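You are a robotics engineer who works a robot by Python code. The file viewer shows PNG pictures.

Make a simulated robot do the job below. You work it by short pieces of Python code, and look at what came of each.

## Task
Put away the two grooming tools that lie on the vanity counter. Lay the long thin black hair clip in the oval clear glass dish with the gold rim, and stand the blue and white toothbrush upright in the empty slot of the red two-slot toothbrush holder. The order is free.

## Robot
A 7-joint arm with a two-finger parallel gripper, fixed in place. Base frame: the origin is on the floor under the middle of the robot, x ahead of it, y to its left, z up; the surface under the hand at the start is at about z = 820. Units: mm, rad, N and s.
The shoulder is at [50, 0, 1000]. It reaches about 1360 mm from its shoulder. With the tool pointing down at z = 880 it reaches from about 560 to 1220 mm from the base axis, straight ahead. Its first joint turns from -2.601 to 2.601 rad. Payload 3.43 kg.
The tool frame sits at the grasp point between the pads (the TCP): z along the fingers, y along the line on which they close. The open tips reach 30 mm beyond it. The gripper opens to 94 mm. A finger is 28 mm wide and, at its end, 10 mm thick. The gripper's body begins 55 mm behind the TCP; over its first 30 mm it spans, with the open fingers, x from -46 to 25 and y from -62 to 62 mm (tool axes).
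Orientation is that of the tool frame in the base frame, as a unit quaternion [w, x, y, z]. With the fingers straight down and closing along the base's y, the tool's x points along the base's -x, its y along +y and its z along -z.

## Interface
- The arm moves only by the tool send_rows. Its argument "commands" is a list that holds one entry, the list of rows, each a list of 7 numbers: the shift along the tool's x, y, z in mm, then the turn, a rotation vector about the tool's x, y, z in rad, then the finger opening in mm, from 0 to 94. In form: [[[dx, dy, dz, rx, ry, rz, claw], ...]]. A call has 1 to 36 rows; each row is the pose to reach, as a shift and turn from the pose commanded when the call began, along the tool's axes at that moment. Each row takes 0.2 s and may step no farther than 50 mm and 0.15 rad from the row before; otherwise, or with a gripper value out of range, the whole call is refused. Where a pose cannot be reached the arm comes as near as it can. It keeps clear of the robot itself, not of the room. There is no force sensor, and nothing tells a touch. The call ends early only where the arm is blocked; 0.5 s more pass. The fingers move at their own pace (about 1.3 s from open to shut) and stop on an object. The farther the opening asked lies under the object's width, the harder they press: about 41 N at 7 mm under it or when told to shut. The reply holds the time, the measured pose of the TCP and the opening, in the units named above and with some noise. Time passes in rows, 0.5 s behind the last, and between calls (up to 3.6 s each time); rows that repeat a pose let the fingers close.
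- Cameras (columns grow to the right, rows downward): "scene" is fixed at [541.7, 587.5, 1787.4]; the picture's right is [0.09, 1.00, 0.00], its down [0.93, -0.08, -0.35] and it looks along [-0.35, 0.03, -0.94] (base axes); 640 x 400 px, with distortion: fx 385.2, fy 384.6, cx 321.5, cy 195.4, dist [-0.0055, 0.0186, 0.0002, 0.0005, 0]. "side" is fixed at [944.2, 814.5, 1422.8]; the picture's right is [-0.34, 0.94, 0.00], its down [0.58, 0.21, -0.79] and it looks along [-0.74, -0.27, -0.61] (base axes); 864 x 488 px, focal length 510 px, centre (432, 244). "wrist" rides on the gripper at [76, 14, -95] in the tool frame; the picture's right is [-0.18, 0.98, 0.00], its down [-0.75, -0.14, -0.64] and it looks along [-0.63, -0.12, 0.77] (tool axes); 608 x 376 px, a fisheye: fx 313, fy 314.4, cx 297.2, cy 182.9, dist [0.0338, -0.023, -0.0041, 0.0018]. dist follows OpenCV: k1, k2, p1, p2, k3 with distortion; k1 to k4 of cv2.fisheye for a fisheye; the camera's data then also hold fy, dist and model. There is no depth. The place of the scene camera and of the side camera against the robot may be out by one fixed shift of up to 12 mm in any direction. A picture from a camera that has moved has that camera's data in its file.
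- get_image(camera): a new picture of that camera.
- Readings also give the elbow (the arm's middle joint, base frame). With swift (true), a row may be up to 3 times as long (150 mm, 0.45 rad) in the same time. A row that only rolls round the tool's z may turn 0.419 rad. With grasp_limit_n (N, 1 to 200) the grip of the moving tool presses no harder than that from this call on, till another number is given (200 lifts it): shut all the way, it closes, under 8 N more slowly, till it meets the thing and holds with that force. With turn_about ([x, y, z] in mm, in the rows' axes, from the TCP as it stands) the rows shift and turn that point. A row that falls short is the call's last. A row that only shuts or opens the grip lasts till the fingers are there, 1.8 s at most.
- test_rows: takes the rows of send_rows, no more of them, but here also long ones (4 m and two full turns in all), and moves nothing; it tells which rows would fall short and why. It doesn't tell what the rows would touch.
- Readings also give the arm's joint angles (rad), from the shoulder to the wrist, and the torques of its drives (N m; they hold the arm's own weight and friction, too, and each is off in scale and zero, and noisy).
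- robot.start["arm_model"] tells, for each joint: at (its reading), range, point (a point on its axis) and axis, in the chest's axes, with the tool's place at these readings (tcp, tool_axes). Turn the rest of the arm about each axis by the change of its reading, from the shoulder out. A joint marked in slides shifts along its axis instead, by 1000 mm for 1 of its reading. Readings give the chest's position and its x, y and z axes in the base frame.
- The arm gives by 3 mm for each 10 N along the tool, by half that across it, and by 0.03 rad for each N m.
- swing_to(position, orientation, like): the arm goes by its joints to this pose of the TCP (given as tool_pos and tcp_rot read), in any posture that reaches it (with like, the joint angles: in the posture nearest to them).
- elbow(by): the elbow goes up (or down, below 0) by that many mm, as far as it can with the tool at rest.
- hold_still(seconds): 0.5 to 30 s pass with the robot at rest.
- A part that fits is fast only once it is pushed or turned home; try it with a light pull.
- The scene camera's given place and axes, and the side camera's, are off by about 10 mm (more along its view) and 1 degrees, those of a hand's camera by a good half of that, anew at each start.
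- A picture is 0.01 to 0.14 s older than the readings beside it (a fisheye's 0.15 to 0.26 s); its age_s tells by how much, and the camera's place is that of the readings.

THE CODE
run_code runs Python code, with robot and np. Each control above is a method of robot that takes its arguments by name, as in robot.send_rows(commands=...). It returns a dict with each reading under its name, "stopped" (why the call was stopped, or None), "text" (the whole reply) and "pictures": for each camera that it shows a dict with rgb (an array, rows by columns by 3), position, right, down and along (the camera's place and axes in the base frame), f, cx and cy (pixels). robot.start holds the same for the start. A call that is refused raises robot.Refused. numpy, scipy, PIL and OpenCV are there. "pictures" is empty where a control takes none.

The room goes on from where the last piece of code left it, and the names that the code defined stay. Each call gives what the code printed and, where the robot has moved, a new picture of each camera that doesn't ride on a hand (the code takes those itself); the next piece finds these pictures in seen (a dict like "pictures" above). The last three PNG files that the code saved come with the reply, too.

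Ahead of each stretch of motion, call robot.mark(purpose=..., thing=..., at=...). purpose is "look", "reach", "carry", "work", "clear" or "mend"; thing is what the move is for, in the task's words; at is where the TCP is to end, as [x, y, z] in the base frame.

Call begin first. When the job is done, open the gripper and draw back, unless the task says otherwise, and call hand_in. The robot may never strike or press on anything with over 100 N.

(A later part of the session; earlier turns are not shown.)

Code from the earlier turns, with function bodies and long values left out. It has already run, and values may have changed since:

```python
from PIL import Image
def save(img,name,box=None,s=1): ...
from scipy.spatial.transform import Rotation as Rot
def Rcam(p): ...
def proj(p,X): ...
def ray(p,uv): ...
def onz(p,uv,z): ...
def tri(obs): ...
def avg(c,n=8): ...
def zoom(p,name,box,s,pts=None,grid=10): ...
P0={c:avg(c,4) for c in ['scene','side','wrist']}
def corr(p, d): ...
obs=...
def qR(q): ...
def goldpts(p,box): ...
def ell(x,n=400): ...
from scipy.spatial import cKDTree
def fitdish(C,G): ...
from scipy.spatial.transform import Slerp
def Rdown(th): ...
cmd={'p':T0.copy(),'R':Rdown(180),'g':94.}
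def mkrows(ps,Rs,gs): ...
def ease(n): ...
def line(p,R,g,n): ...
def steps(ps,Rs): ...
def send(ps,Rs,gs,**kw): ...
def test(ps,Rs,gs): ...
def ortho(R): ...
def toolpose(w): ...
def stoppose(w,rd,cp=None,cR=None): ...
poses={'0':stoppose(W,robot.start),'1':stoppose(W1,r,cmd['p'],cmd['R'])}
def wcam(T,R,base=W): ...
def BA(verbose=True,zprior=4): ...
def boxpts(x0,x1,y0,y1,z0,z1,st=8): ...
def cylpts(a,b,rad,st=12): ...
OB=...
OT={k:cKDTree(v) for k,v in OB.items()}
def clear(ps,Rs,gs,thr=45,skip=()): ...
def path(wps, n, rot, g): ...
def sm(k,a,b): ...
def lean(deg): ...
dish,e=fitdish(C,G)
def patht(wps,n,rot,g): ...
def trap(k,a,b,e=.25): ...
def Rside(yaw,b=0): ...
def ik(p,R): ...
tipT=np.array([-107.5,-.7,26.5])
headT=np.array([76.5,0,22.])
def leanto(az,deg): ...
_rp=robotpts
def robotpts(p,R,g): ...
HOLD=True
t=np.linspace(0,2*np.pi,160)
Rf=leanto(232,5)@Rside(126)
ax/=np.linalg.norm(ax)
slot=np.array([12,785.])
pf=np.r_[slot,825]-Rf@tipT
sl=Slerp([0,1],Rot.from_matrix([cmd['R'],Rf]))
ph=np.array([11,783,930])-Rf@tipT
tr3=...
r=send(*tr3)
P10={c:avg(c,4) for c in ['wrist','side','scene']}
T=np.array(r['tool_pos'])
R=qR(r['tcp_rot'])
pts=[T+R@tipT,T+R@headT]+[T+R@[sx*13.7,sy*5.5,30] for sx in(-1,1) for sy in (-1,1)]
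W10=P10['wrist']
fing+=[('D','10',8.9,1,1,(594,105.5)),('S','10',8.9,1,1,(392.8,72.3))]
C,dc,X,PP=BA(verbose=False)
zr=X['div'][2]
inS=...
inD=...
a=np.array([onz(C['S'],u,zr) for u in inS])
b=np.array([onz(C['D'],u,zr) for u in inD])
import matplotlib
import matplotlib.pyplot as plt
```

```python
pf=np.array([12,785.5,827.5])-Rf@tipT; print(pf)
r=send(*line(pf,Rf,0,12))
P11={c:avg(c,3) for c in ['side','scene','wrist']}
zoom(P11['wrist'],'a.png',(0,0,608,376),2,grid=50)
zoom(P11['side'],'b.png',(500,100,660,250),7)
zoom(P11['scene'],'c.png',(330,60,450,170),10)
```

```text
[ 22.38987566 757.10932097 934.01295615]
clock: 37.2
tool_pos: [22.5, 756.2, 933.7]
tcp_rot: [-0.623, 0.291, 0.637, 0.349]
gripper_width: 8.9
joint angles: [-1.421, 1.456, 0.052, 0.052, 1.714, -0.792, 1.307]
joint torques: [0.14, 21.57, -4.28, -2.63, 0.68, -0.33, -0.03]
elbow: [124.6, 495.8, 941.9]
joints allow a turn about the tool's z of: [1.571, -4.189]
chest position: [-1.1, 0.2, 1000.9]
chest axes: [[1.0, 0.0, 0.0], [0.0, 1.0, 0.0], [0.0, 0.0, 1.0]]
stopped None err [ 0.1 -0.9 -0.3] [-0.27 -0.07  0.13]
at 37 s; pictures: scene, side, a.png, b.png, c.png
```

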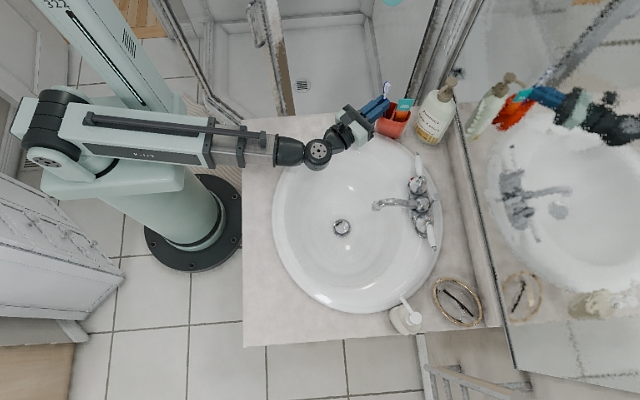

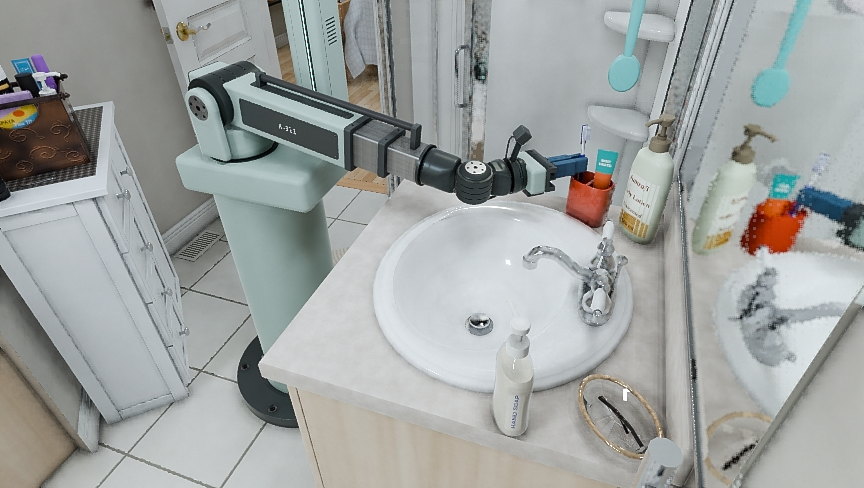

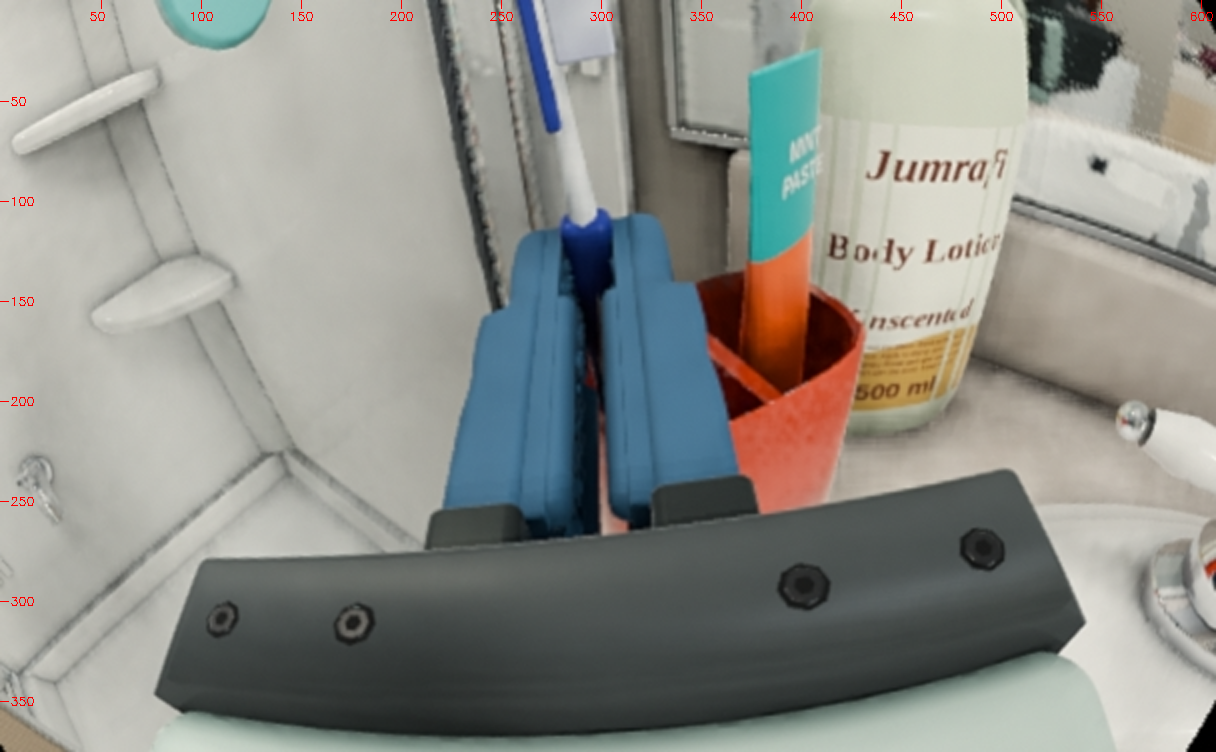

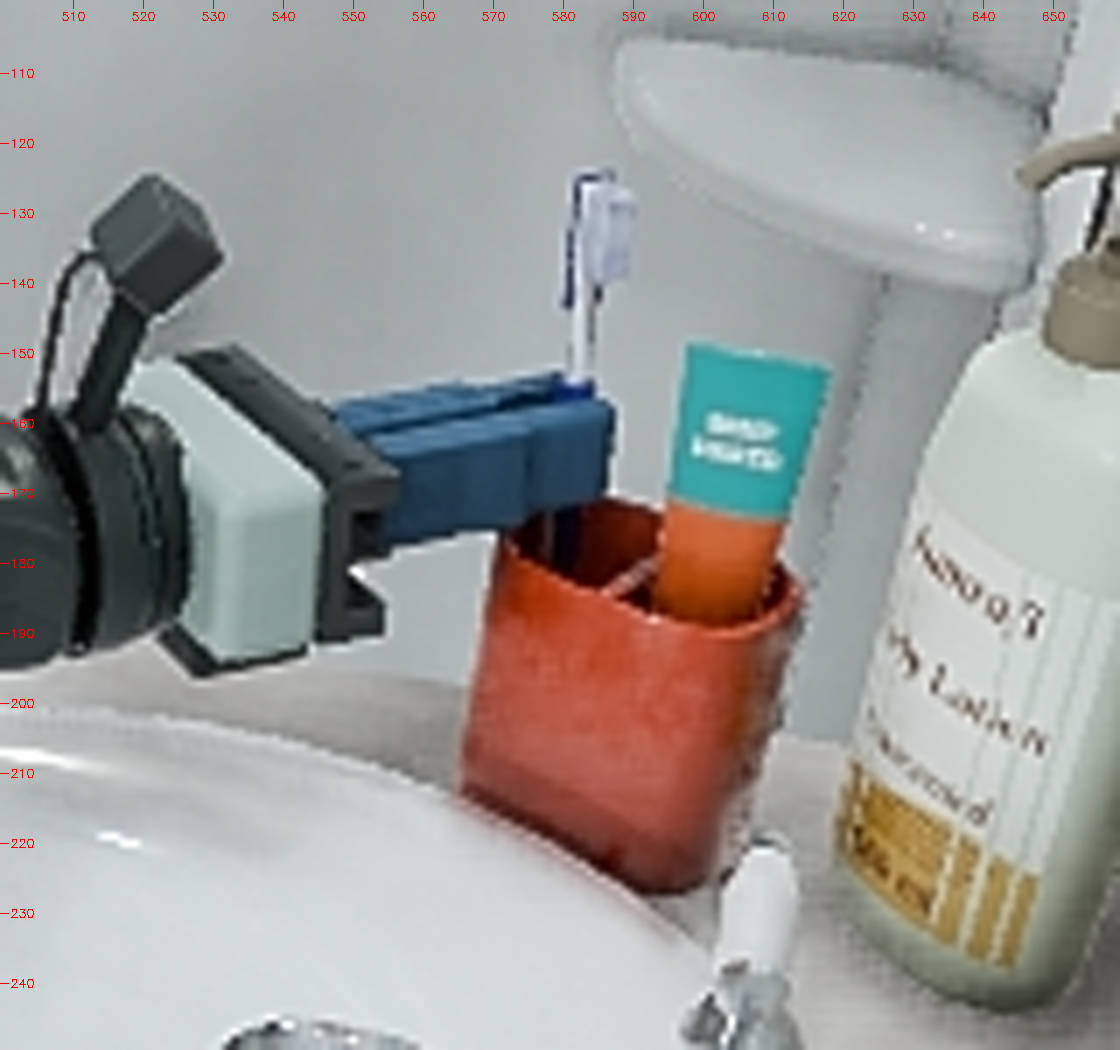

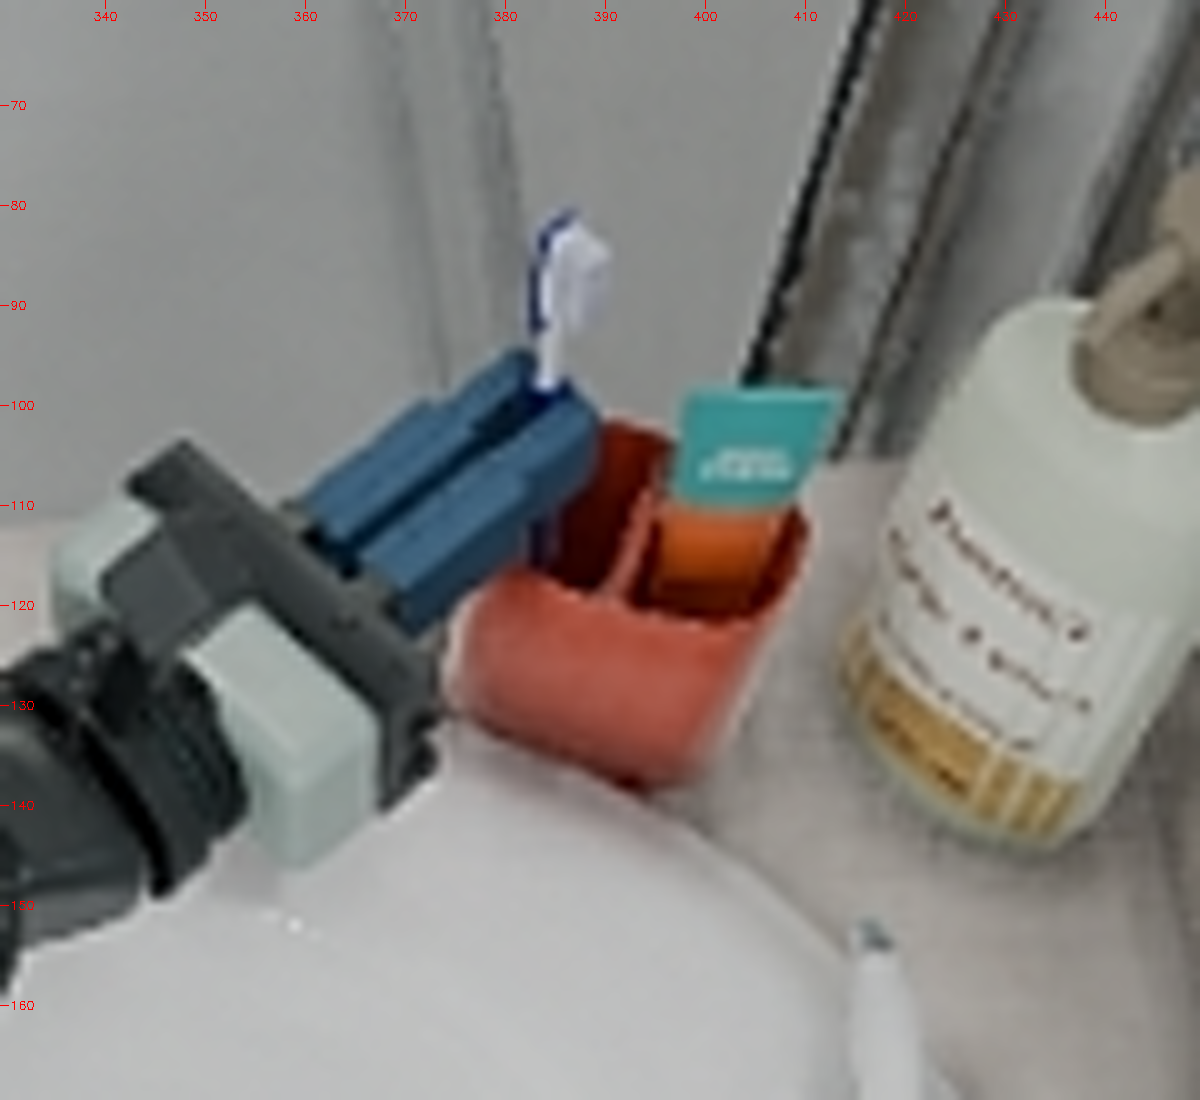

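```python
robot.mark(purpose='clear',thing='blue and white toothbrush',at=[75,685,1010])
p=cmd['p']+[0,0,-2.2]; p2=p-2*Rf[:,1]
r=send([cmd['p']+[0,0,-1.3],p,p,p-1*Rf[:,1],p2,p2],[Rf]*6,[0,0,28,28,28,28])
P12={c:avg(c,2) for c in ['side','scene','wrist']}
zoom(P12['wrist'],'a.png',(150,0,500,300),3,grid=50)
zoom(P12['side'],'b.png',(500,100,660,250),6)
```

```text
clock: 38.9
tool_pos: [21.6, 756.0, 931.4]
tcp_rot: [-0.624, 0.288, 0.636, 0.351]
gripper_width: 28.1
joint angles: [-1.422, 1.449, 0.052, 0.052, 1.73, -0.792, 1.286]
joint torques: [-0.09, 20.99, -4.43, -3.18, 0.76, -0.2, 0.02]
elbow: [123.7, 495.6, 935.3]
joints allow a turn about the tool's z of: [1.571, -4.189]
chest position: [-1.1, 0.2, 1000.9]
chest axes: [[1.0, 0.0, 0.0], [0.0, 1.0, 0.0], [0.0, 0.0, 1.0]]
stopped None err [ 0.8  0.1 -0.2] [ 0.16 -0.11  0.22]
at 39 s; pictures: scene, side, a.png, b.png
```

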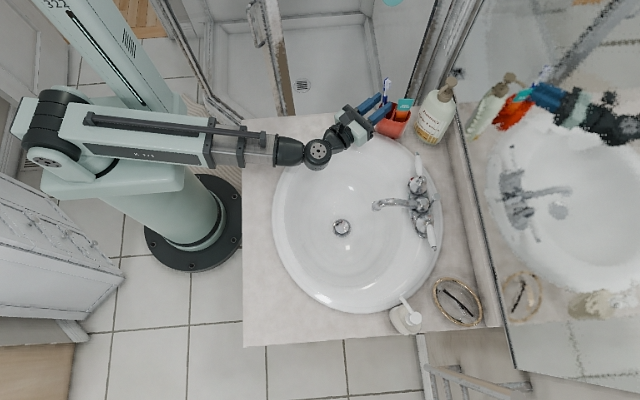

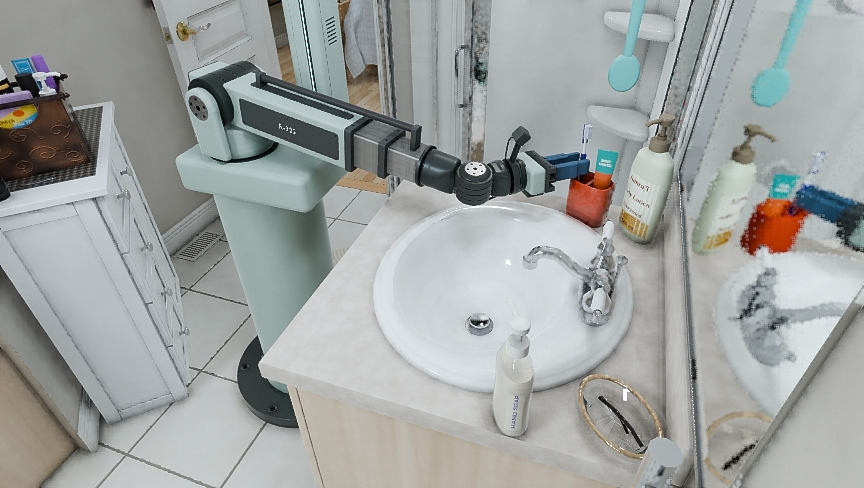

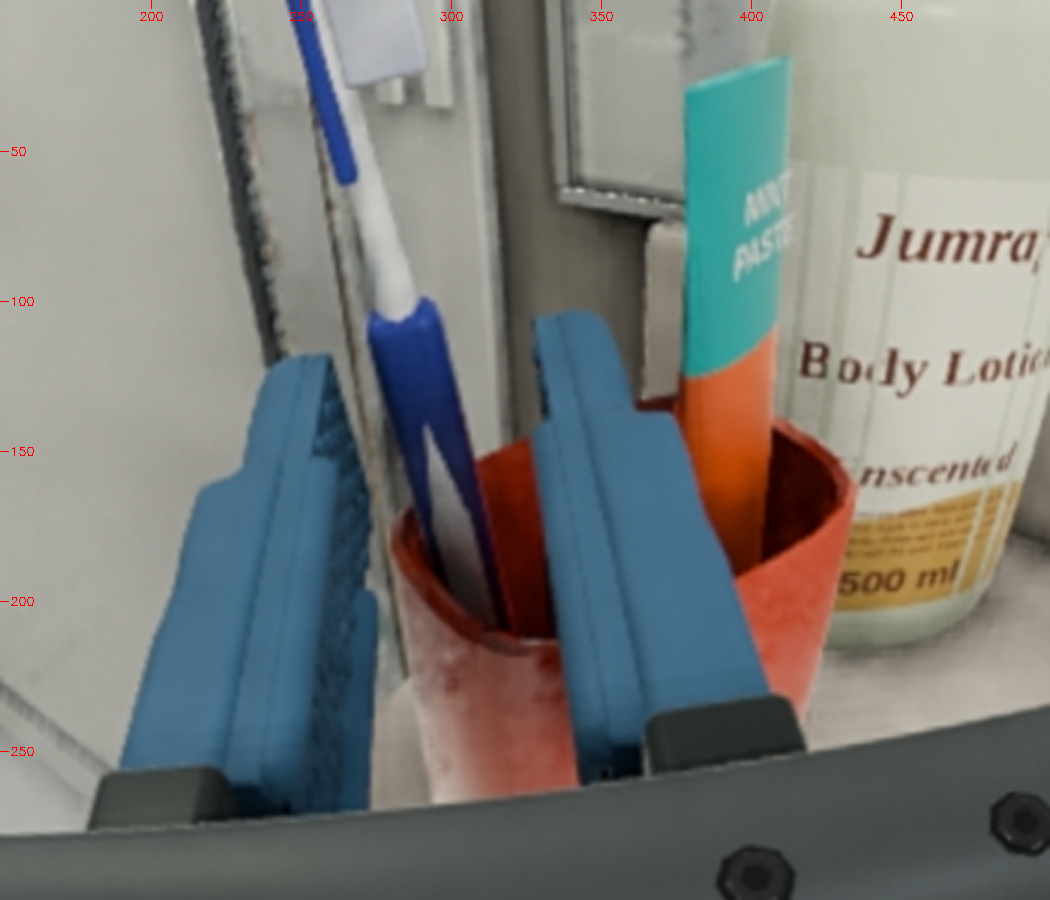

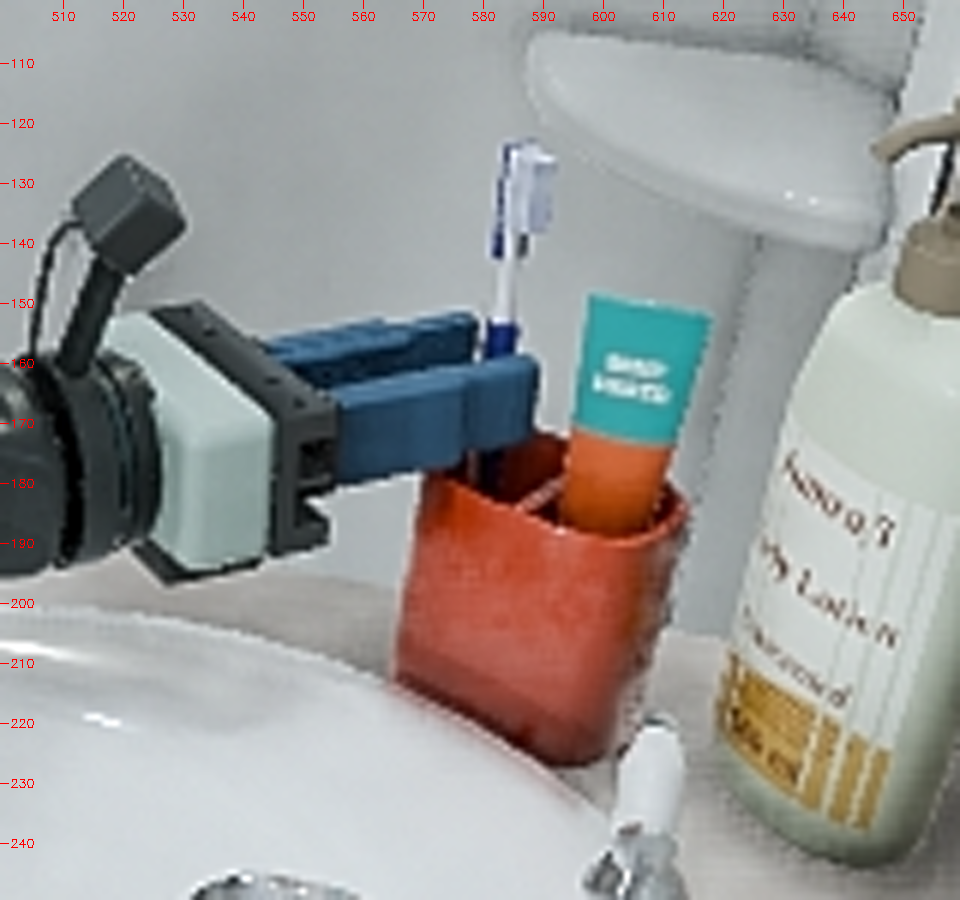

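```python
HOLD=False
p=cmd['p'].copy(); z=Rf[:,2]
tr=patht([p-40*z+[0,0,4],p-80*z+[0,0,30],p-105*z+[0,0,85]],12,lambda k:Rf,lambda k:28 if k<.55 else 94)
test(*tr); clear(*tr); print(tr[0][-1])
robot.mark(purpose='clear',thing='blue and white toothbrush',at=[float(v) for v in tr[0][-1].round()])
r=send(*tr)
```

```text
(np.float64(19.396269137264316), 0.0)
every row is in reach
{('fing', 'tube'): (4, 0), ('fing', 'holder'): (11, 1), ('body', 'holder'): (42, 0), ('body', 'sink'): (38, 0), ('wrist', 'counter'): (42, 0), ('wrist', 'sink'): (28, 2), ('arm', 'sink'): (45, 2), ('conn', 'counter'): (37, 1), ('conn', 'sink'): (20, 2)}
[  82.5616017   671.07951676 1014.12294246]
clock: 41.6
tool_pos: [82.8, 670.8, 1014.3]
tcp_rot: [-0.622, 0.29, 0.637, 0.35]
gripper_width: 94.3
joint angles: [-1.283, 1.59, 0.016, 0.016, 1.583, -0.92, 1.491]
joint torques: [-0.01, 17.85, 1.02, 0.14, 0.87, -0.09, -0.1]
elbow: [173.4, 415.7, 1010.0]
joints allow a turn about the tool's z of: [1.396, -4.363]
chest position: [-1.1, 0.2, 1000.9]
chest axes: [[1.0, 0.0, 0.0], [0.0, 1.0, 0.0], [0.0, 0.0, 1.0]]
stopped None err [ 0.2 -0.3  0.2] [-0.16 -0.22  0.1 ]
at 42 s; pictures: scene, side
```

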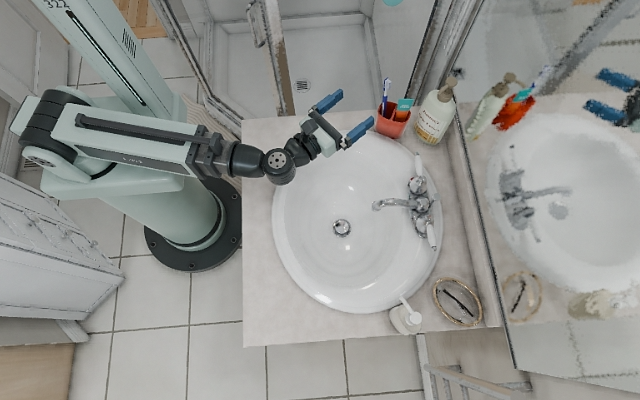

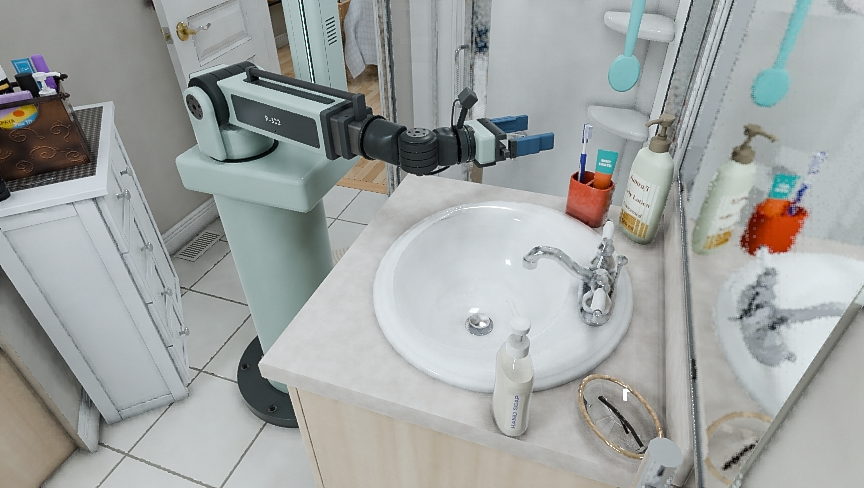

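```python
PE={c:avg(c,3) for c in ['side','scene','wrist']}
zoom(PE['wrist'],'a.png',(0,0,608,376),2,grid=0)
a=np.hstack([zoom(P0['side'],None,(470,100,720,488),3,grid=0),zoom(PE['side'],None,(470,100,720,488),3,grid=0)]); Image.fromarray(a).save('b.png')
a=np.hstack([zoom(P0['scene'],None,(350,60,500,345),4,grid=0),zoom(PE['scene'],None,(350,60,500,345),4,grid=0)]); Image.fromarray(a).save('c.png')
h,e=tri([(C['S'],(386.5,78.5)),(C['D'],(586,123.5))]); v=h-[11,785,824]; print(h.round(),e,'lean deg',np.degrees(np.arctan2(np.hypot(*v[:2]),v[2])))
d2,e=fitdish(C,{'S':goldpts(PE['scene'],(428,273,488,331)),'D':goldpts(PE['side'],(572,368,668,466))}); print(d2.round(1),np.degrees(d2[5]),dish.round(1))
```

```text
[  -8.  773. 1009.] [array([-0.5,  0.2]), array([ 0.7, -0.2])] lean deg 6.864209201922172
[505.9 893.6 847.1  60.2  42.    0.7] 39.203572718021725 [507.3 896.6 846.   61.2  41.8   0.7]
at 42 s; pictures: a.png, b.png, c.png
```

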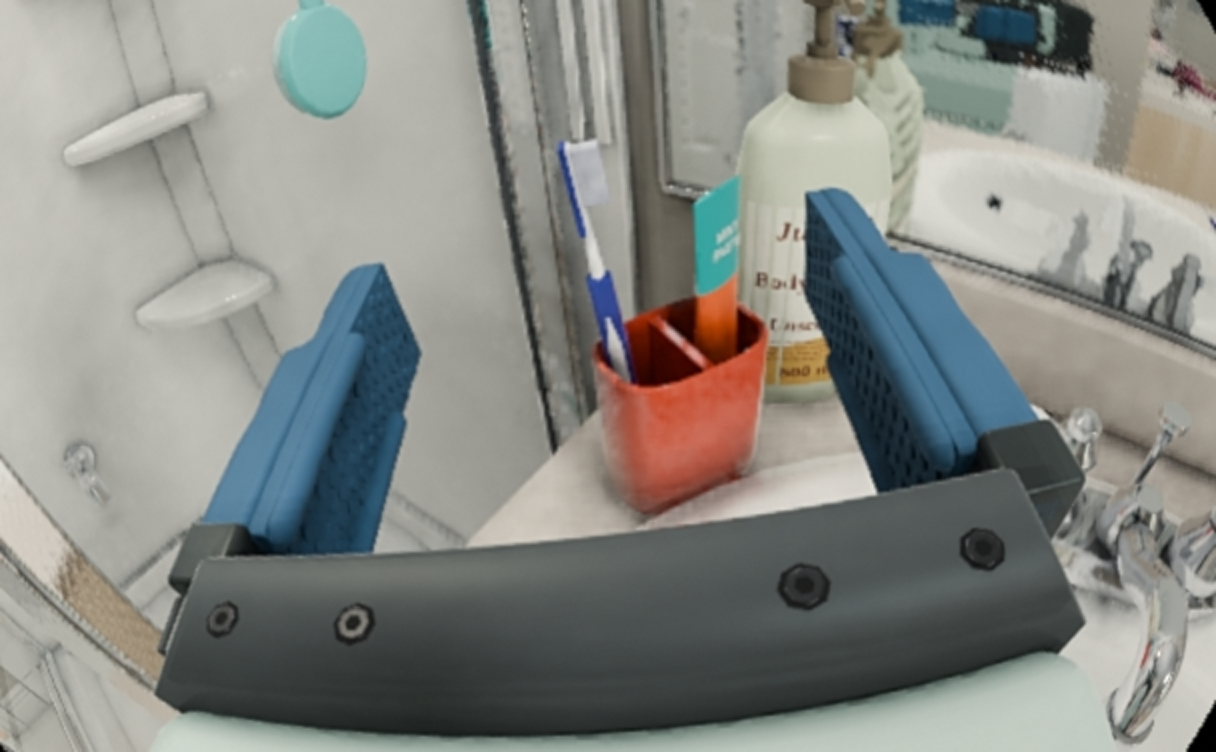

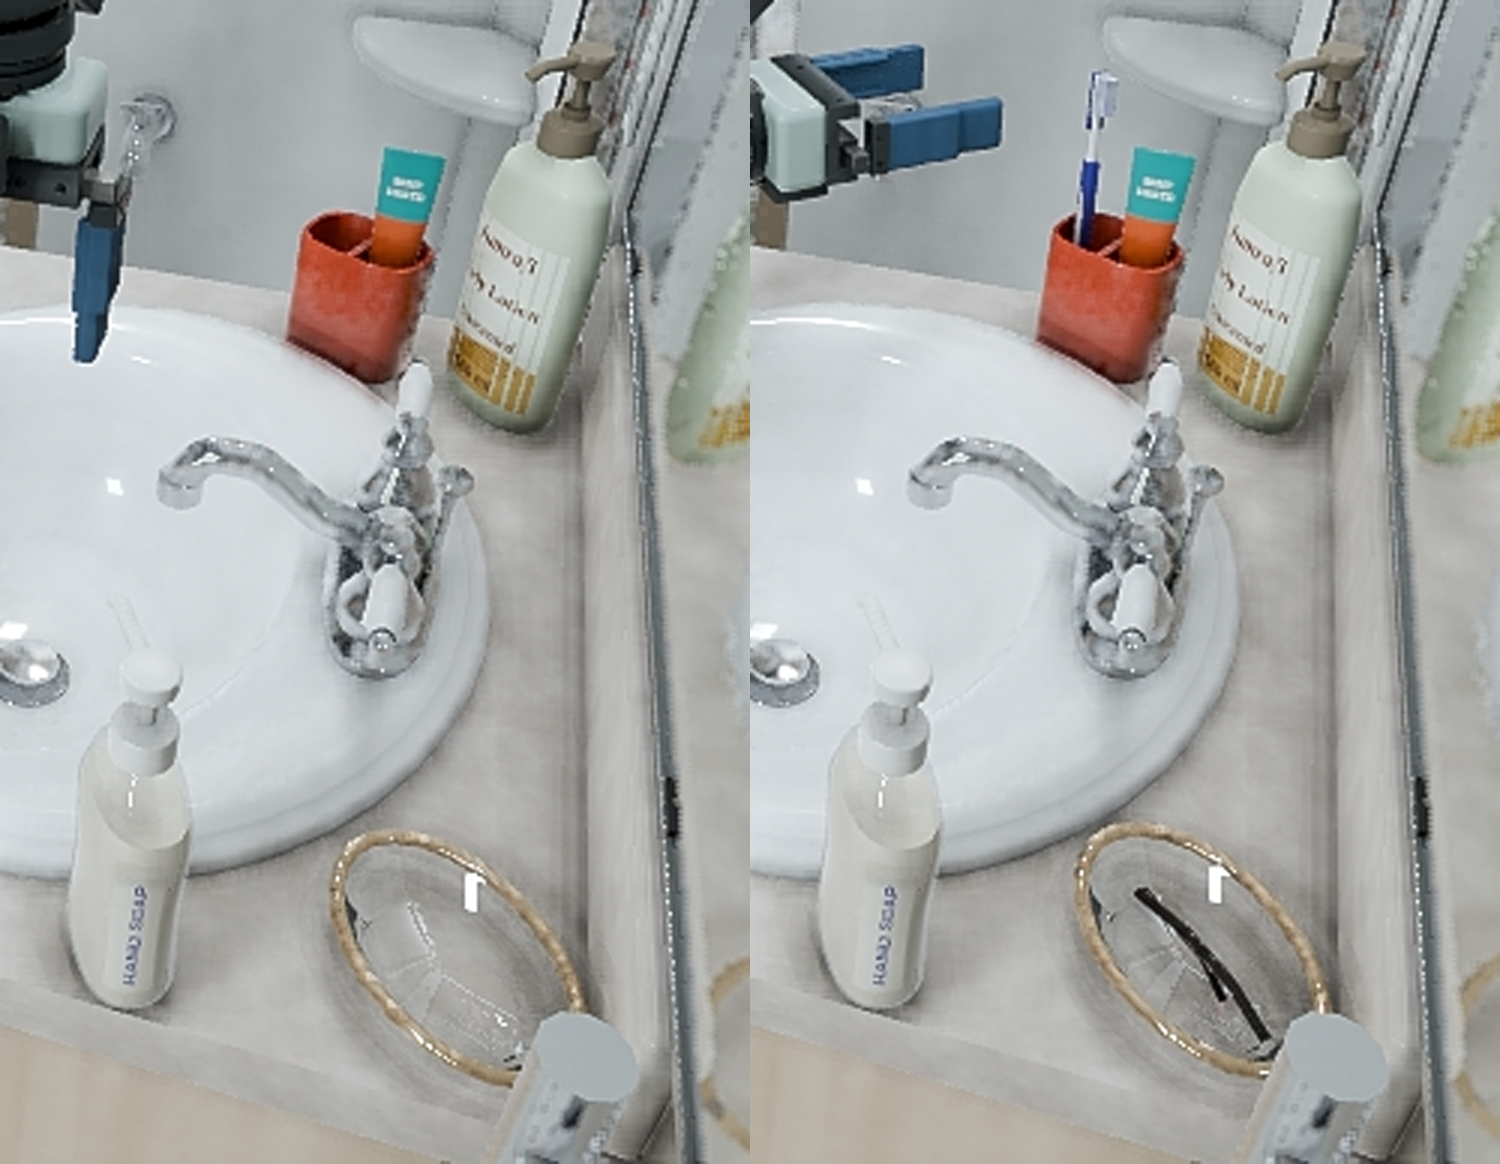

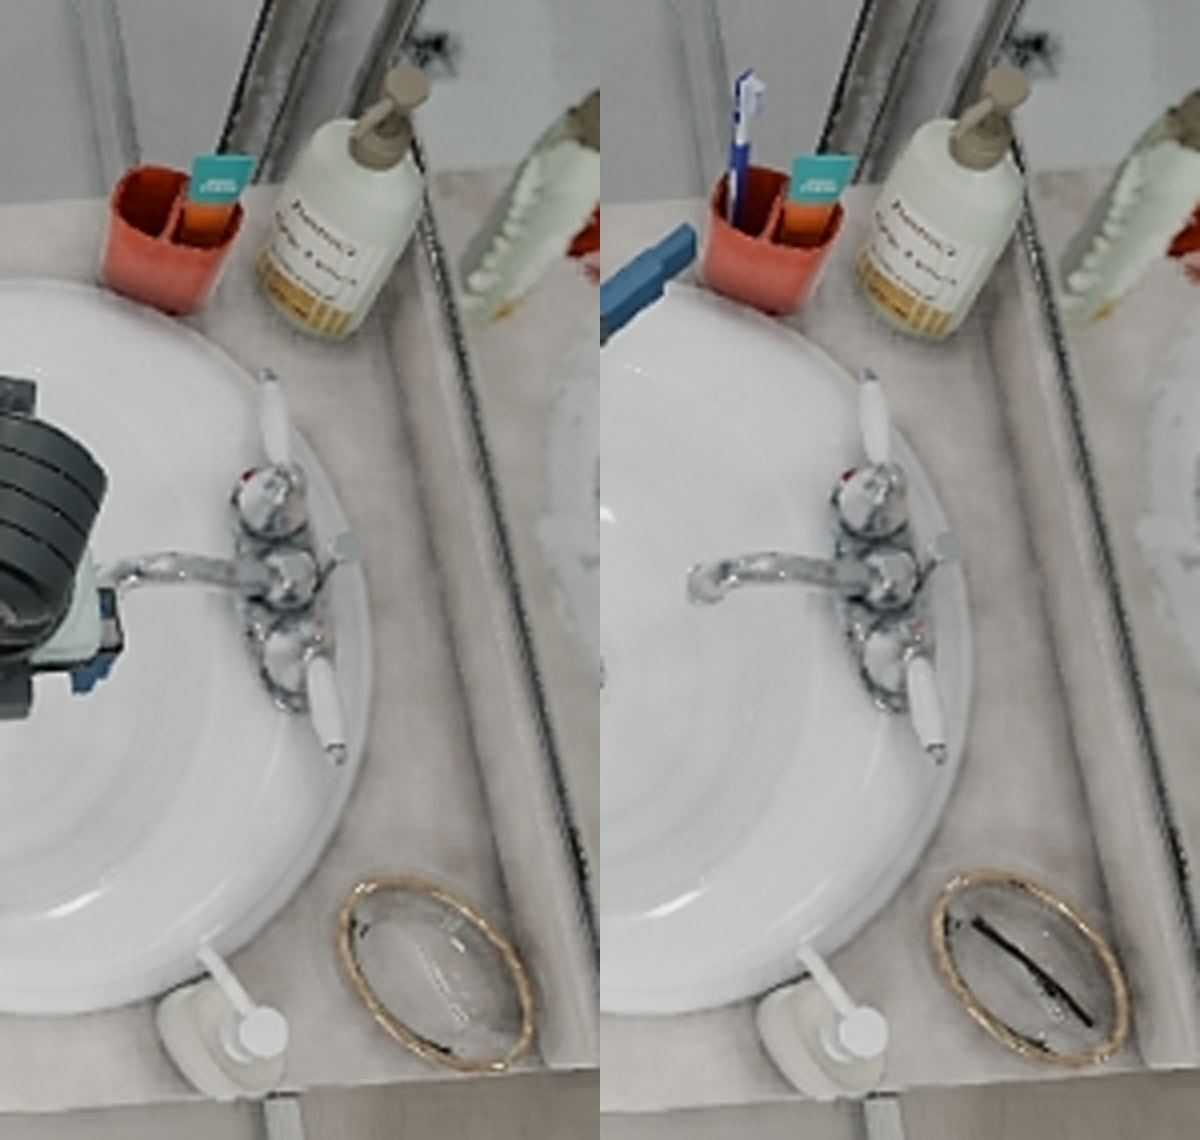

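Request:
hand_in()

```text
Handed in.
```

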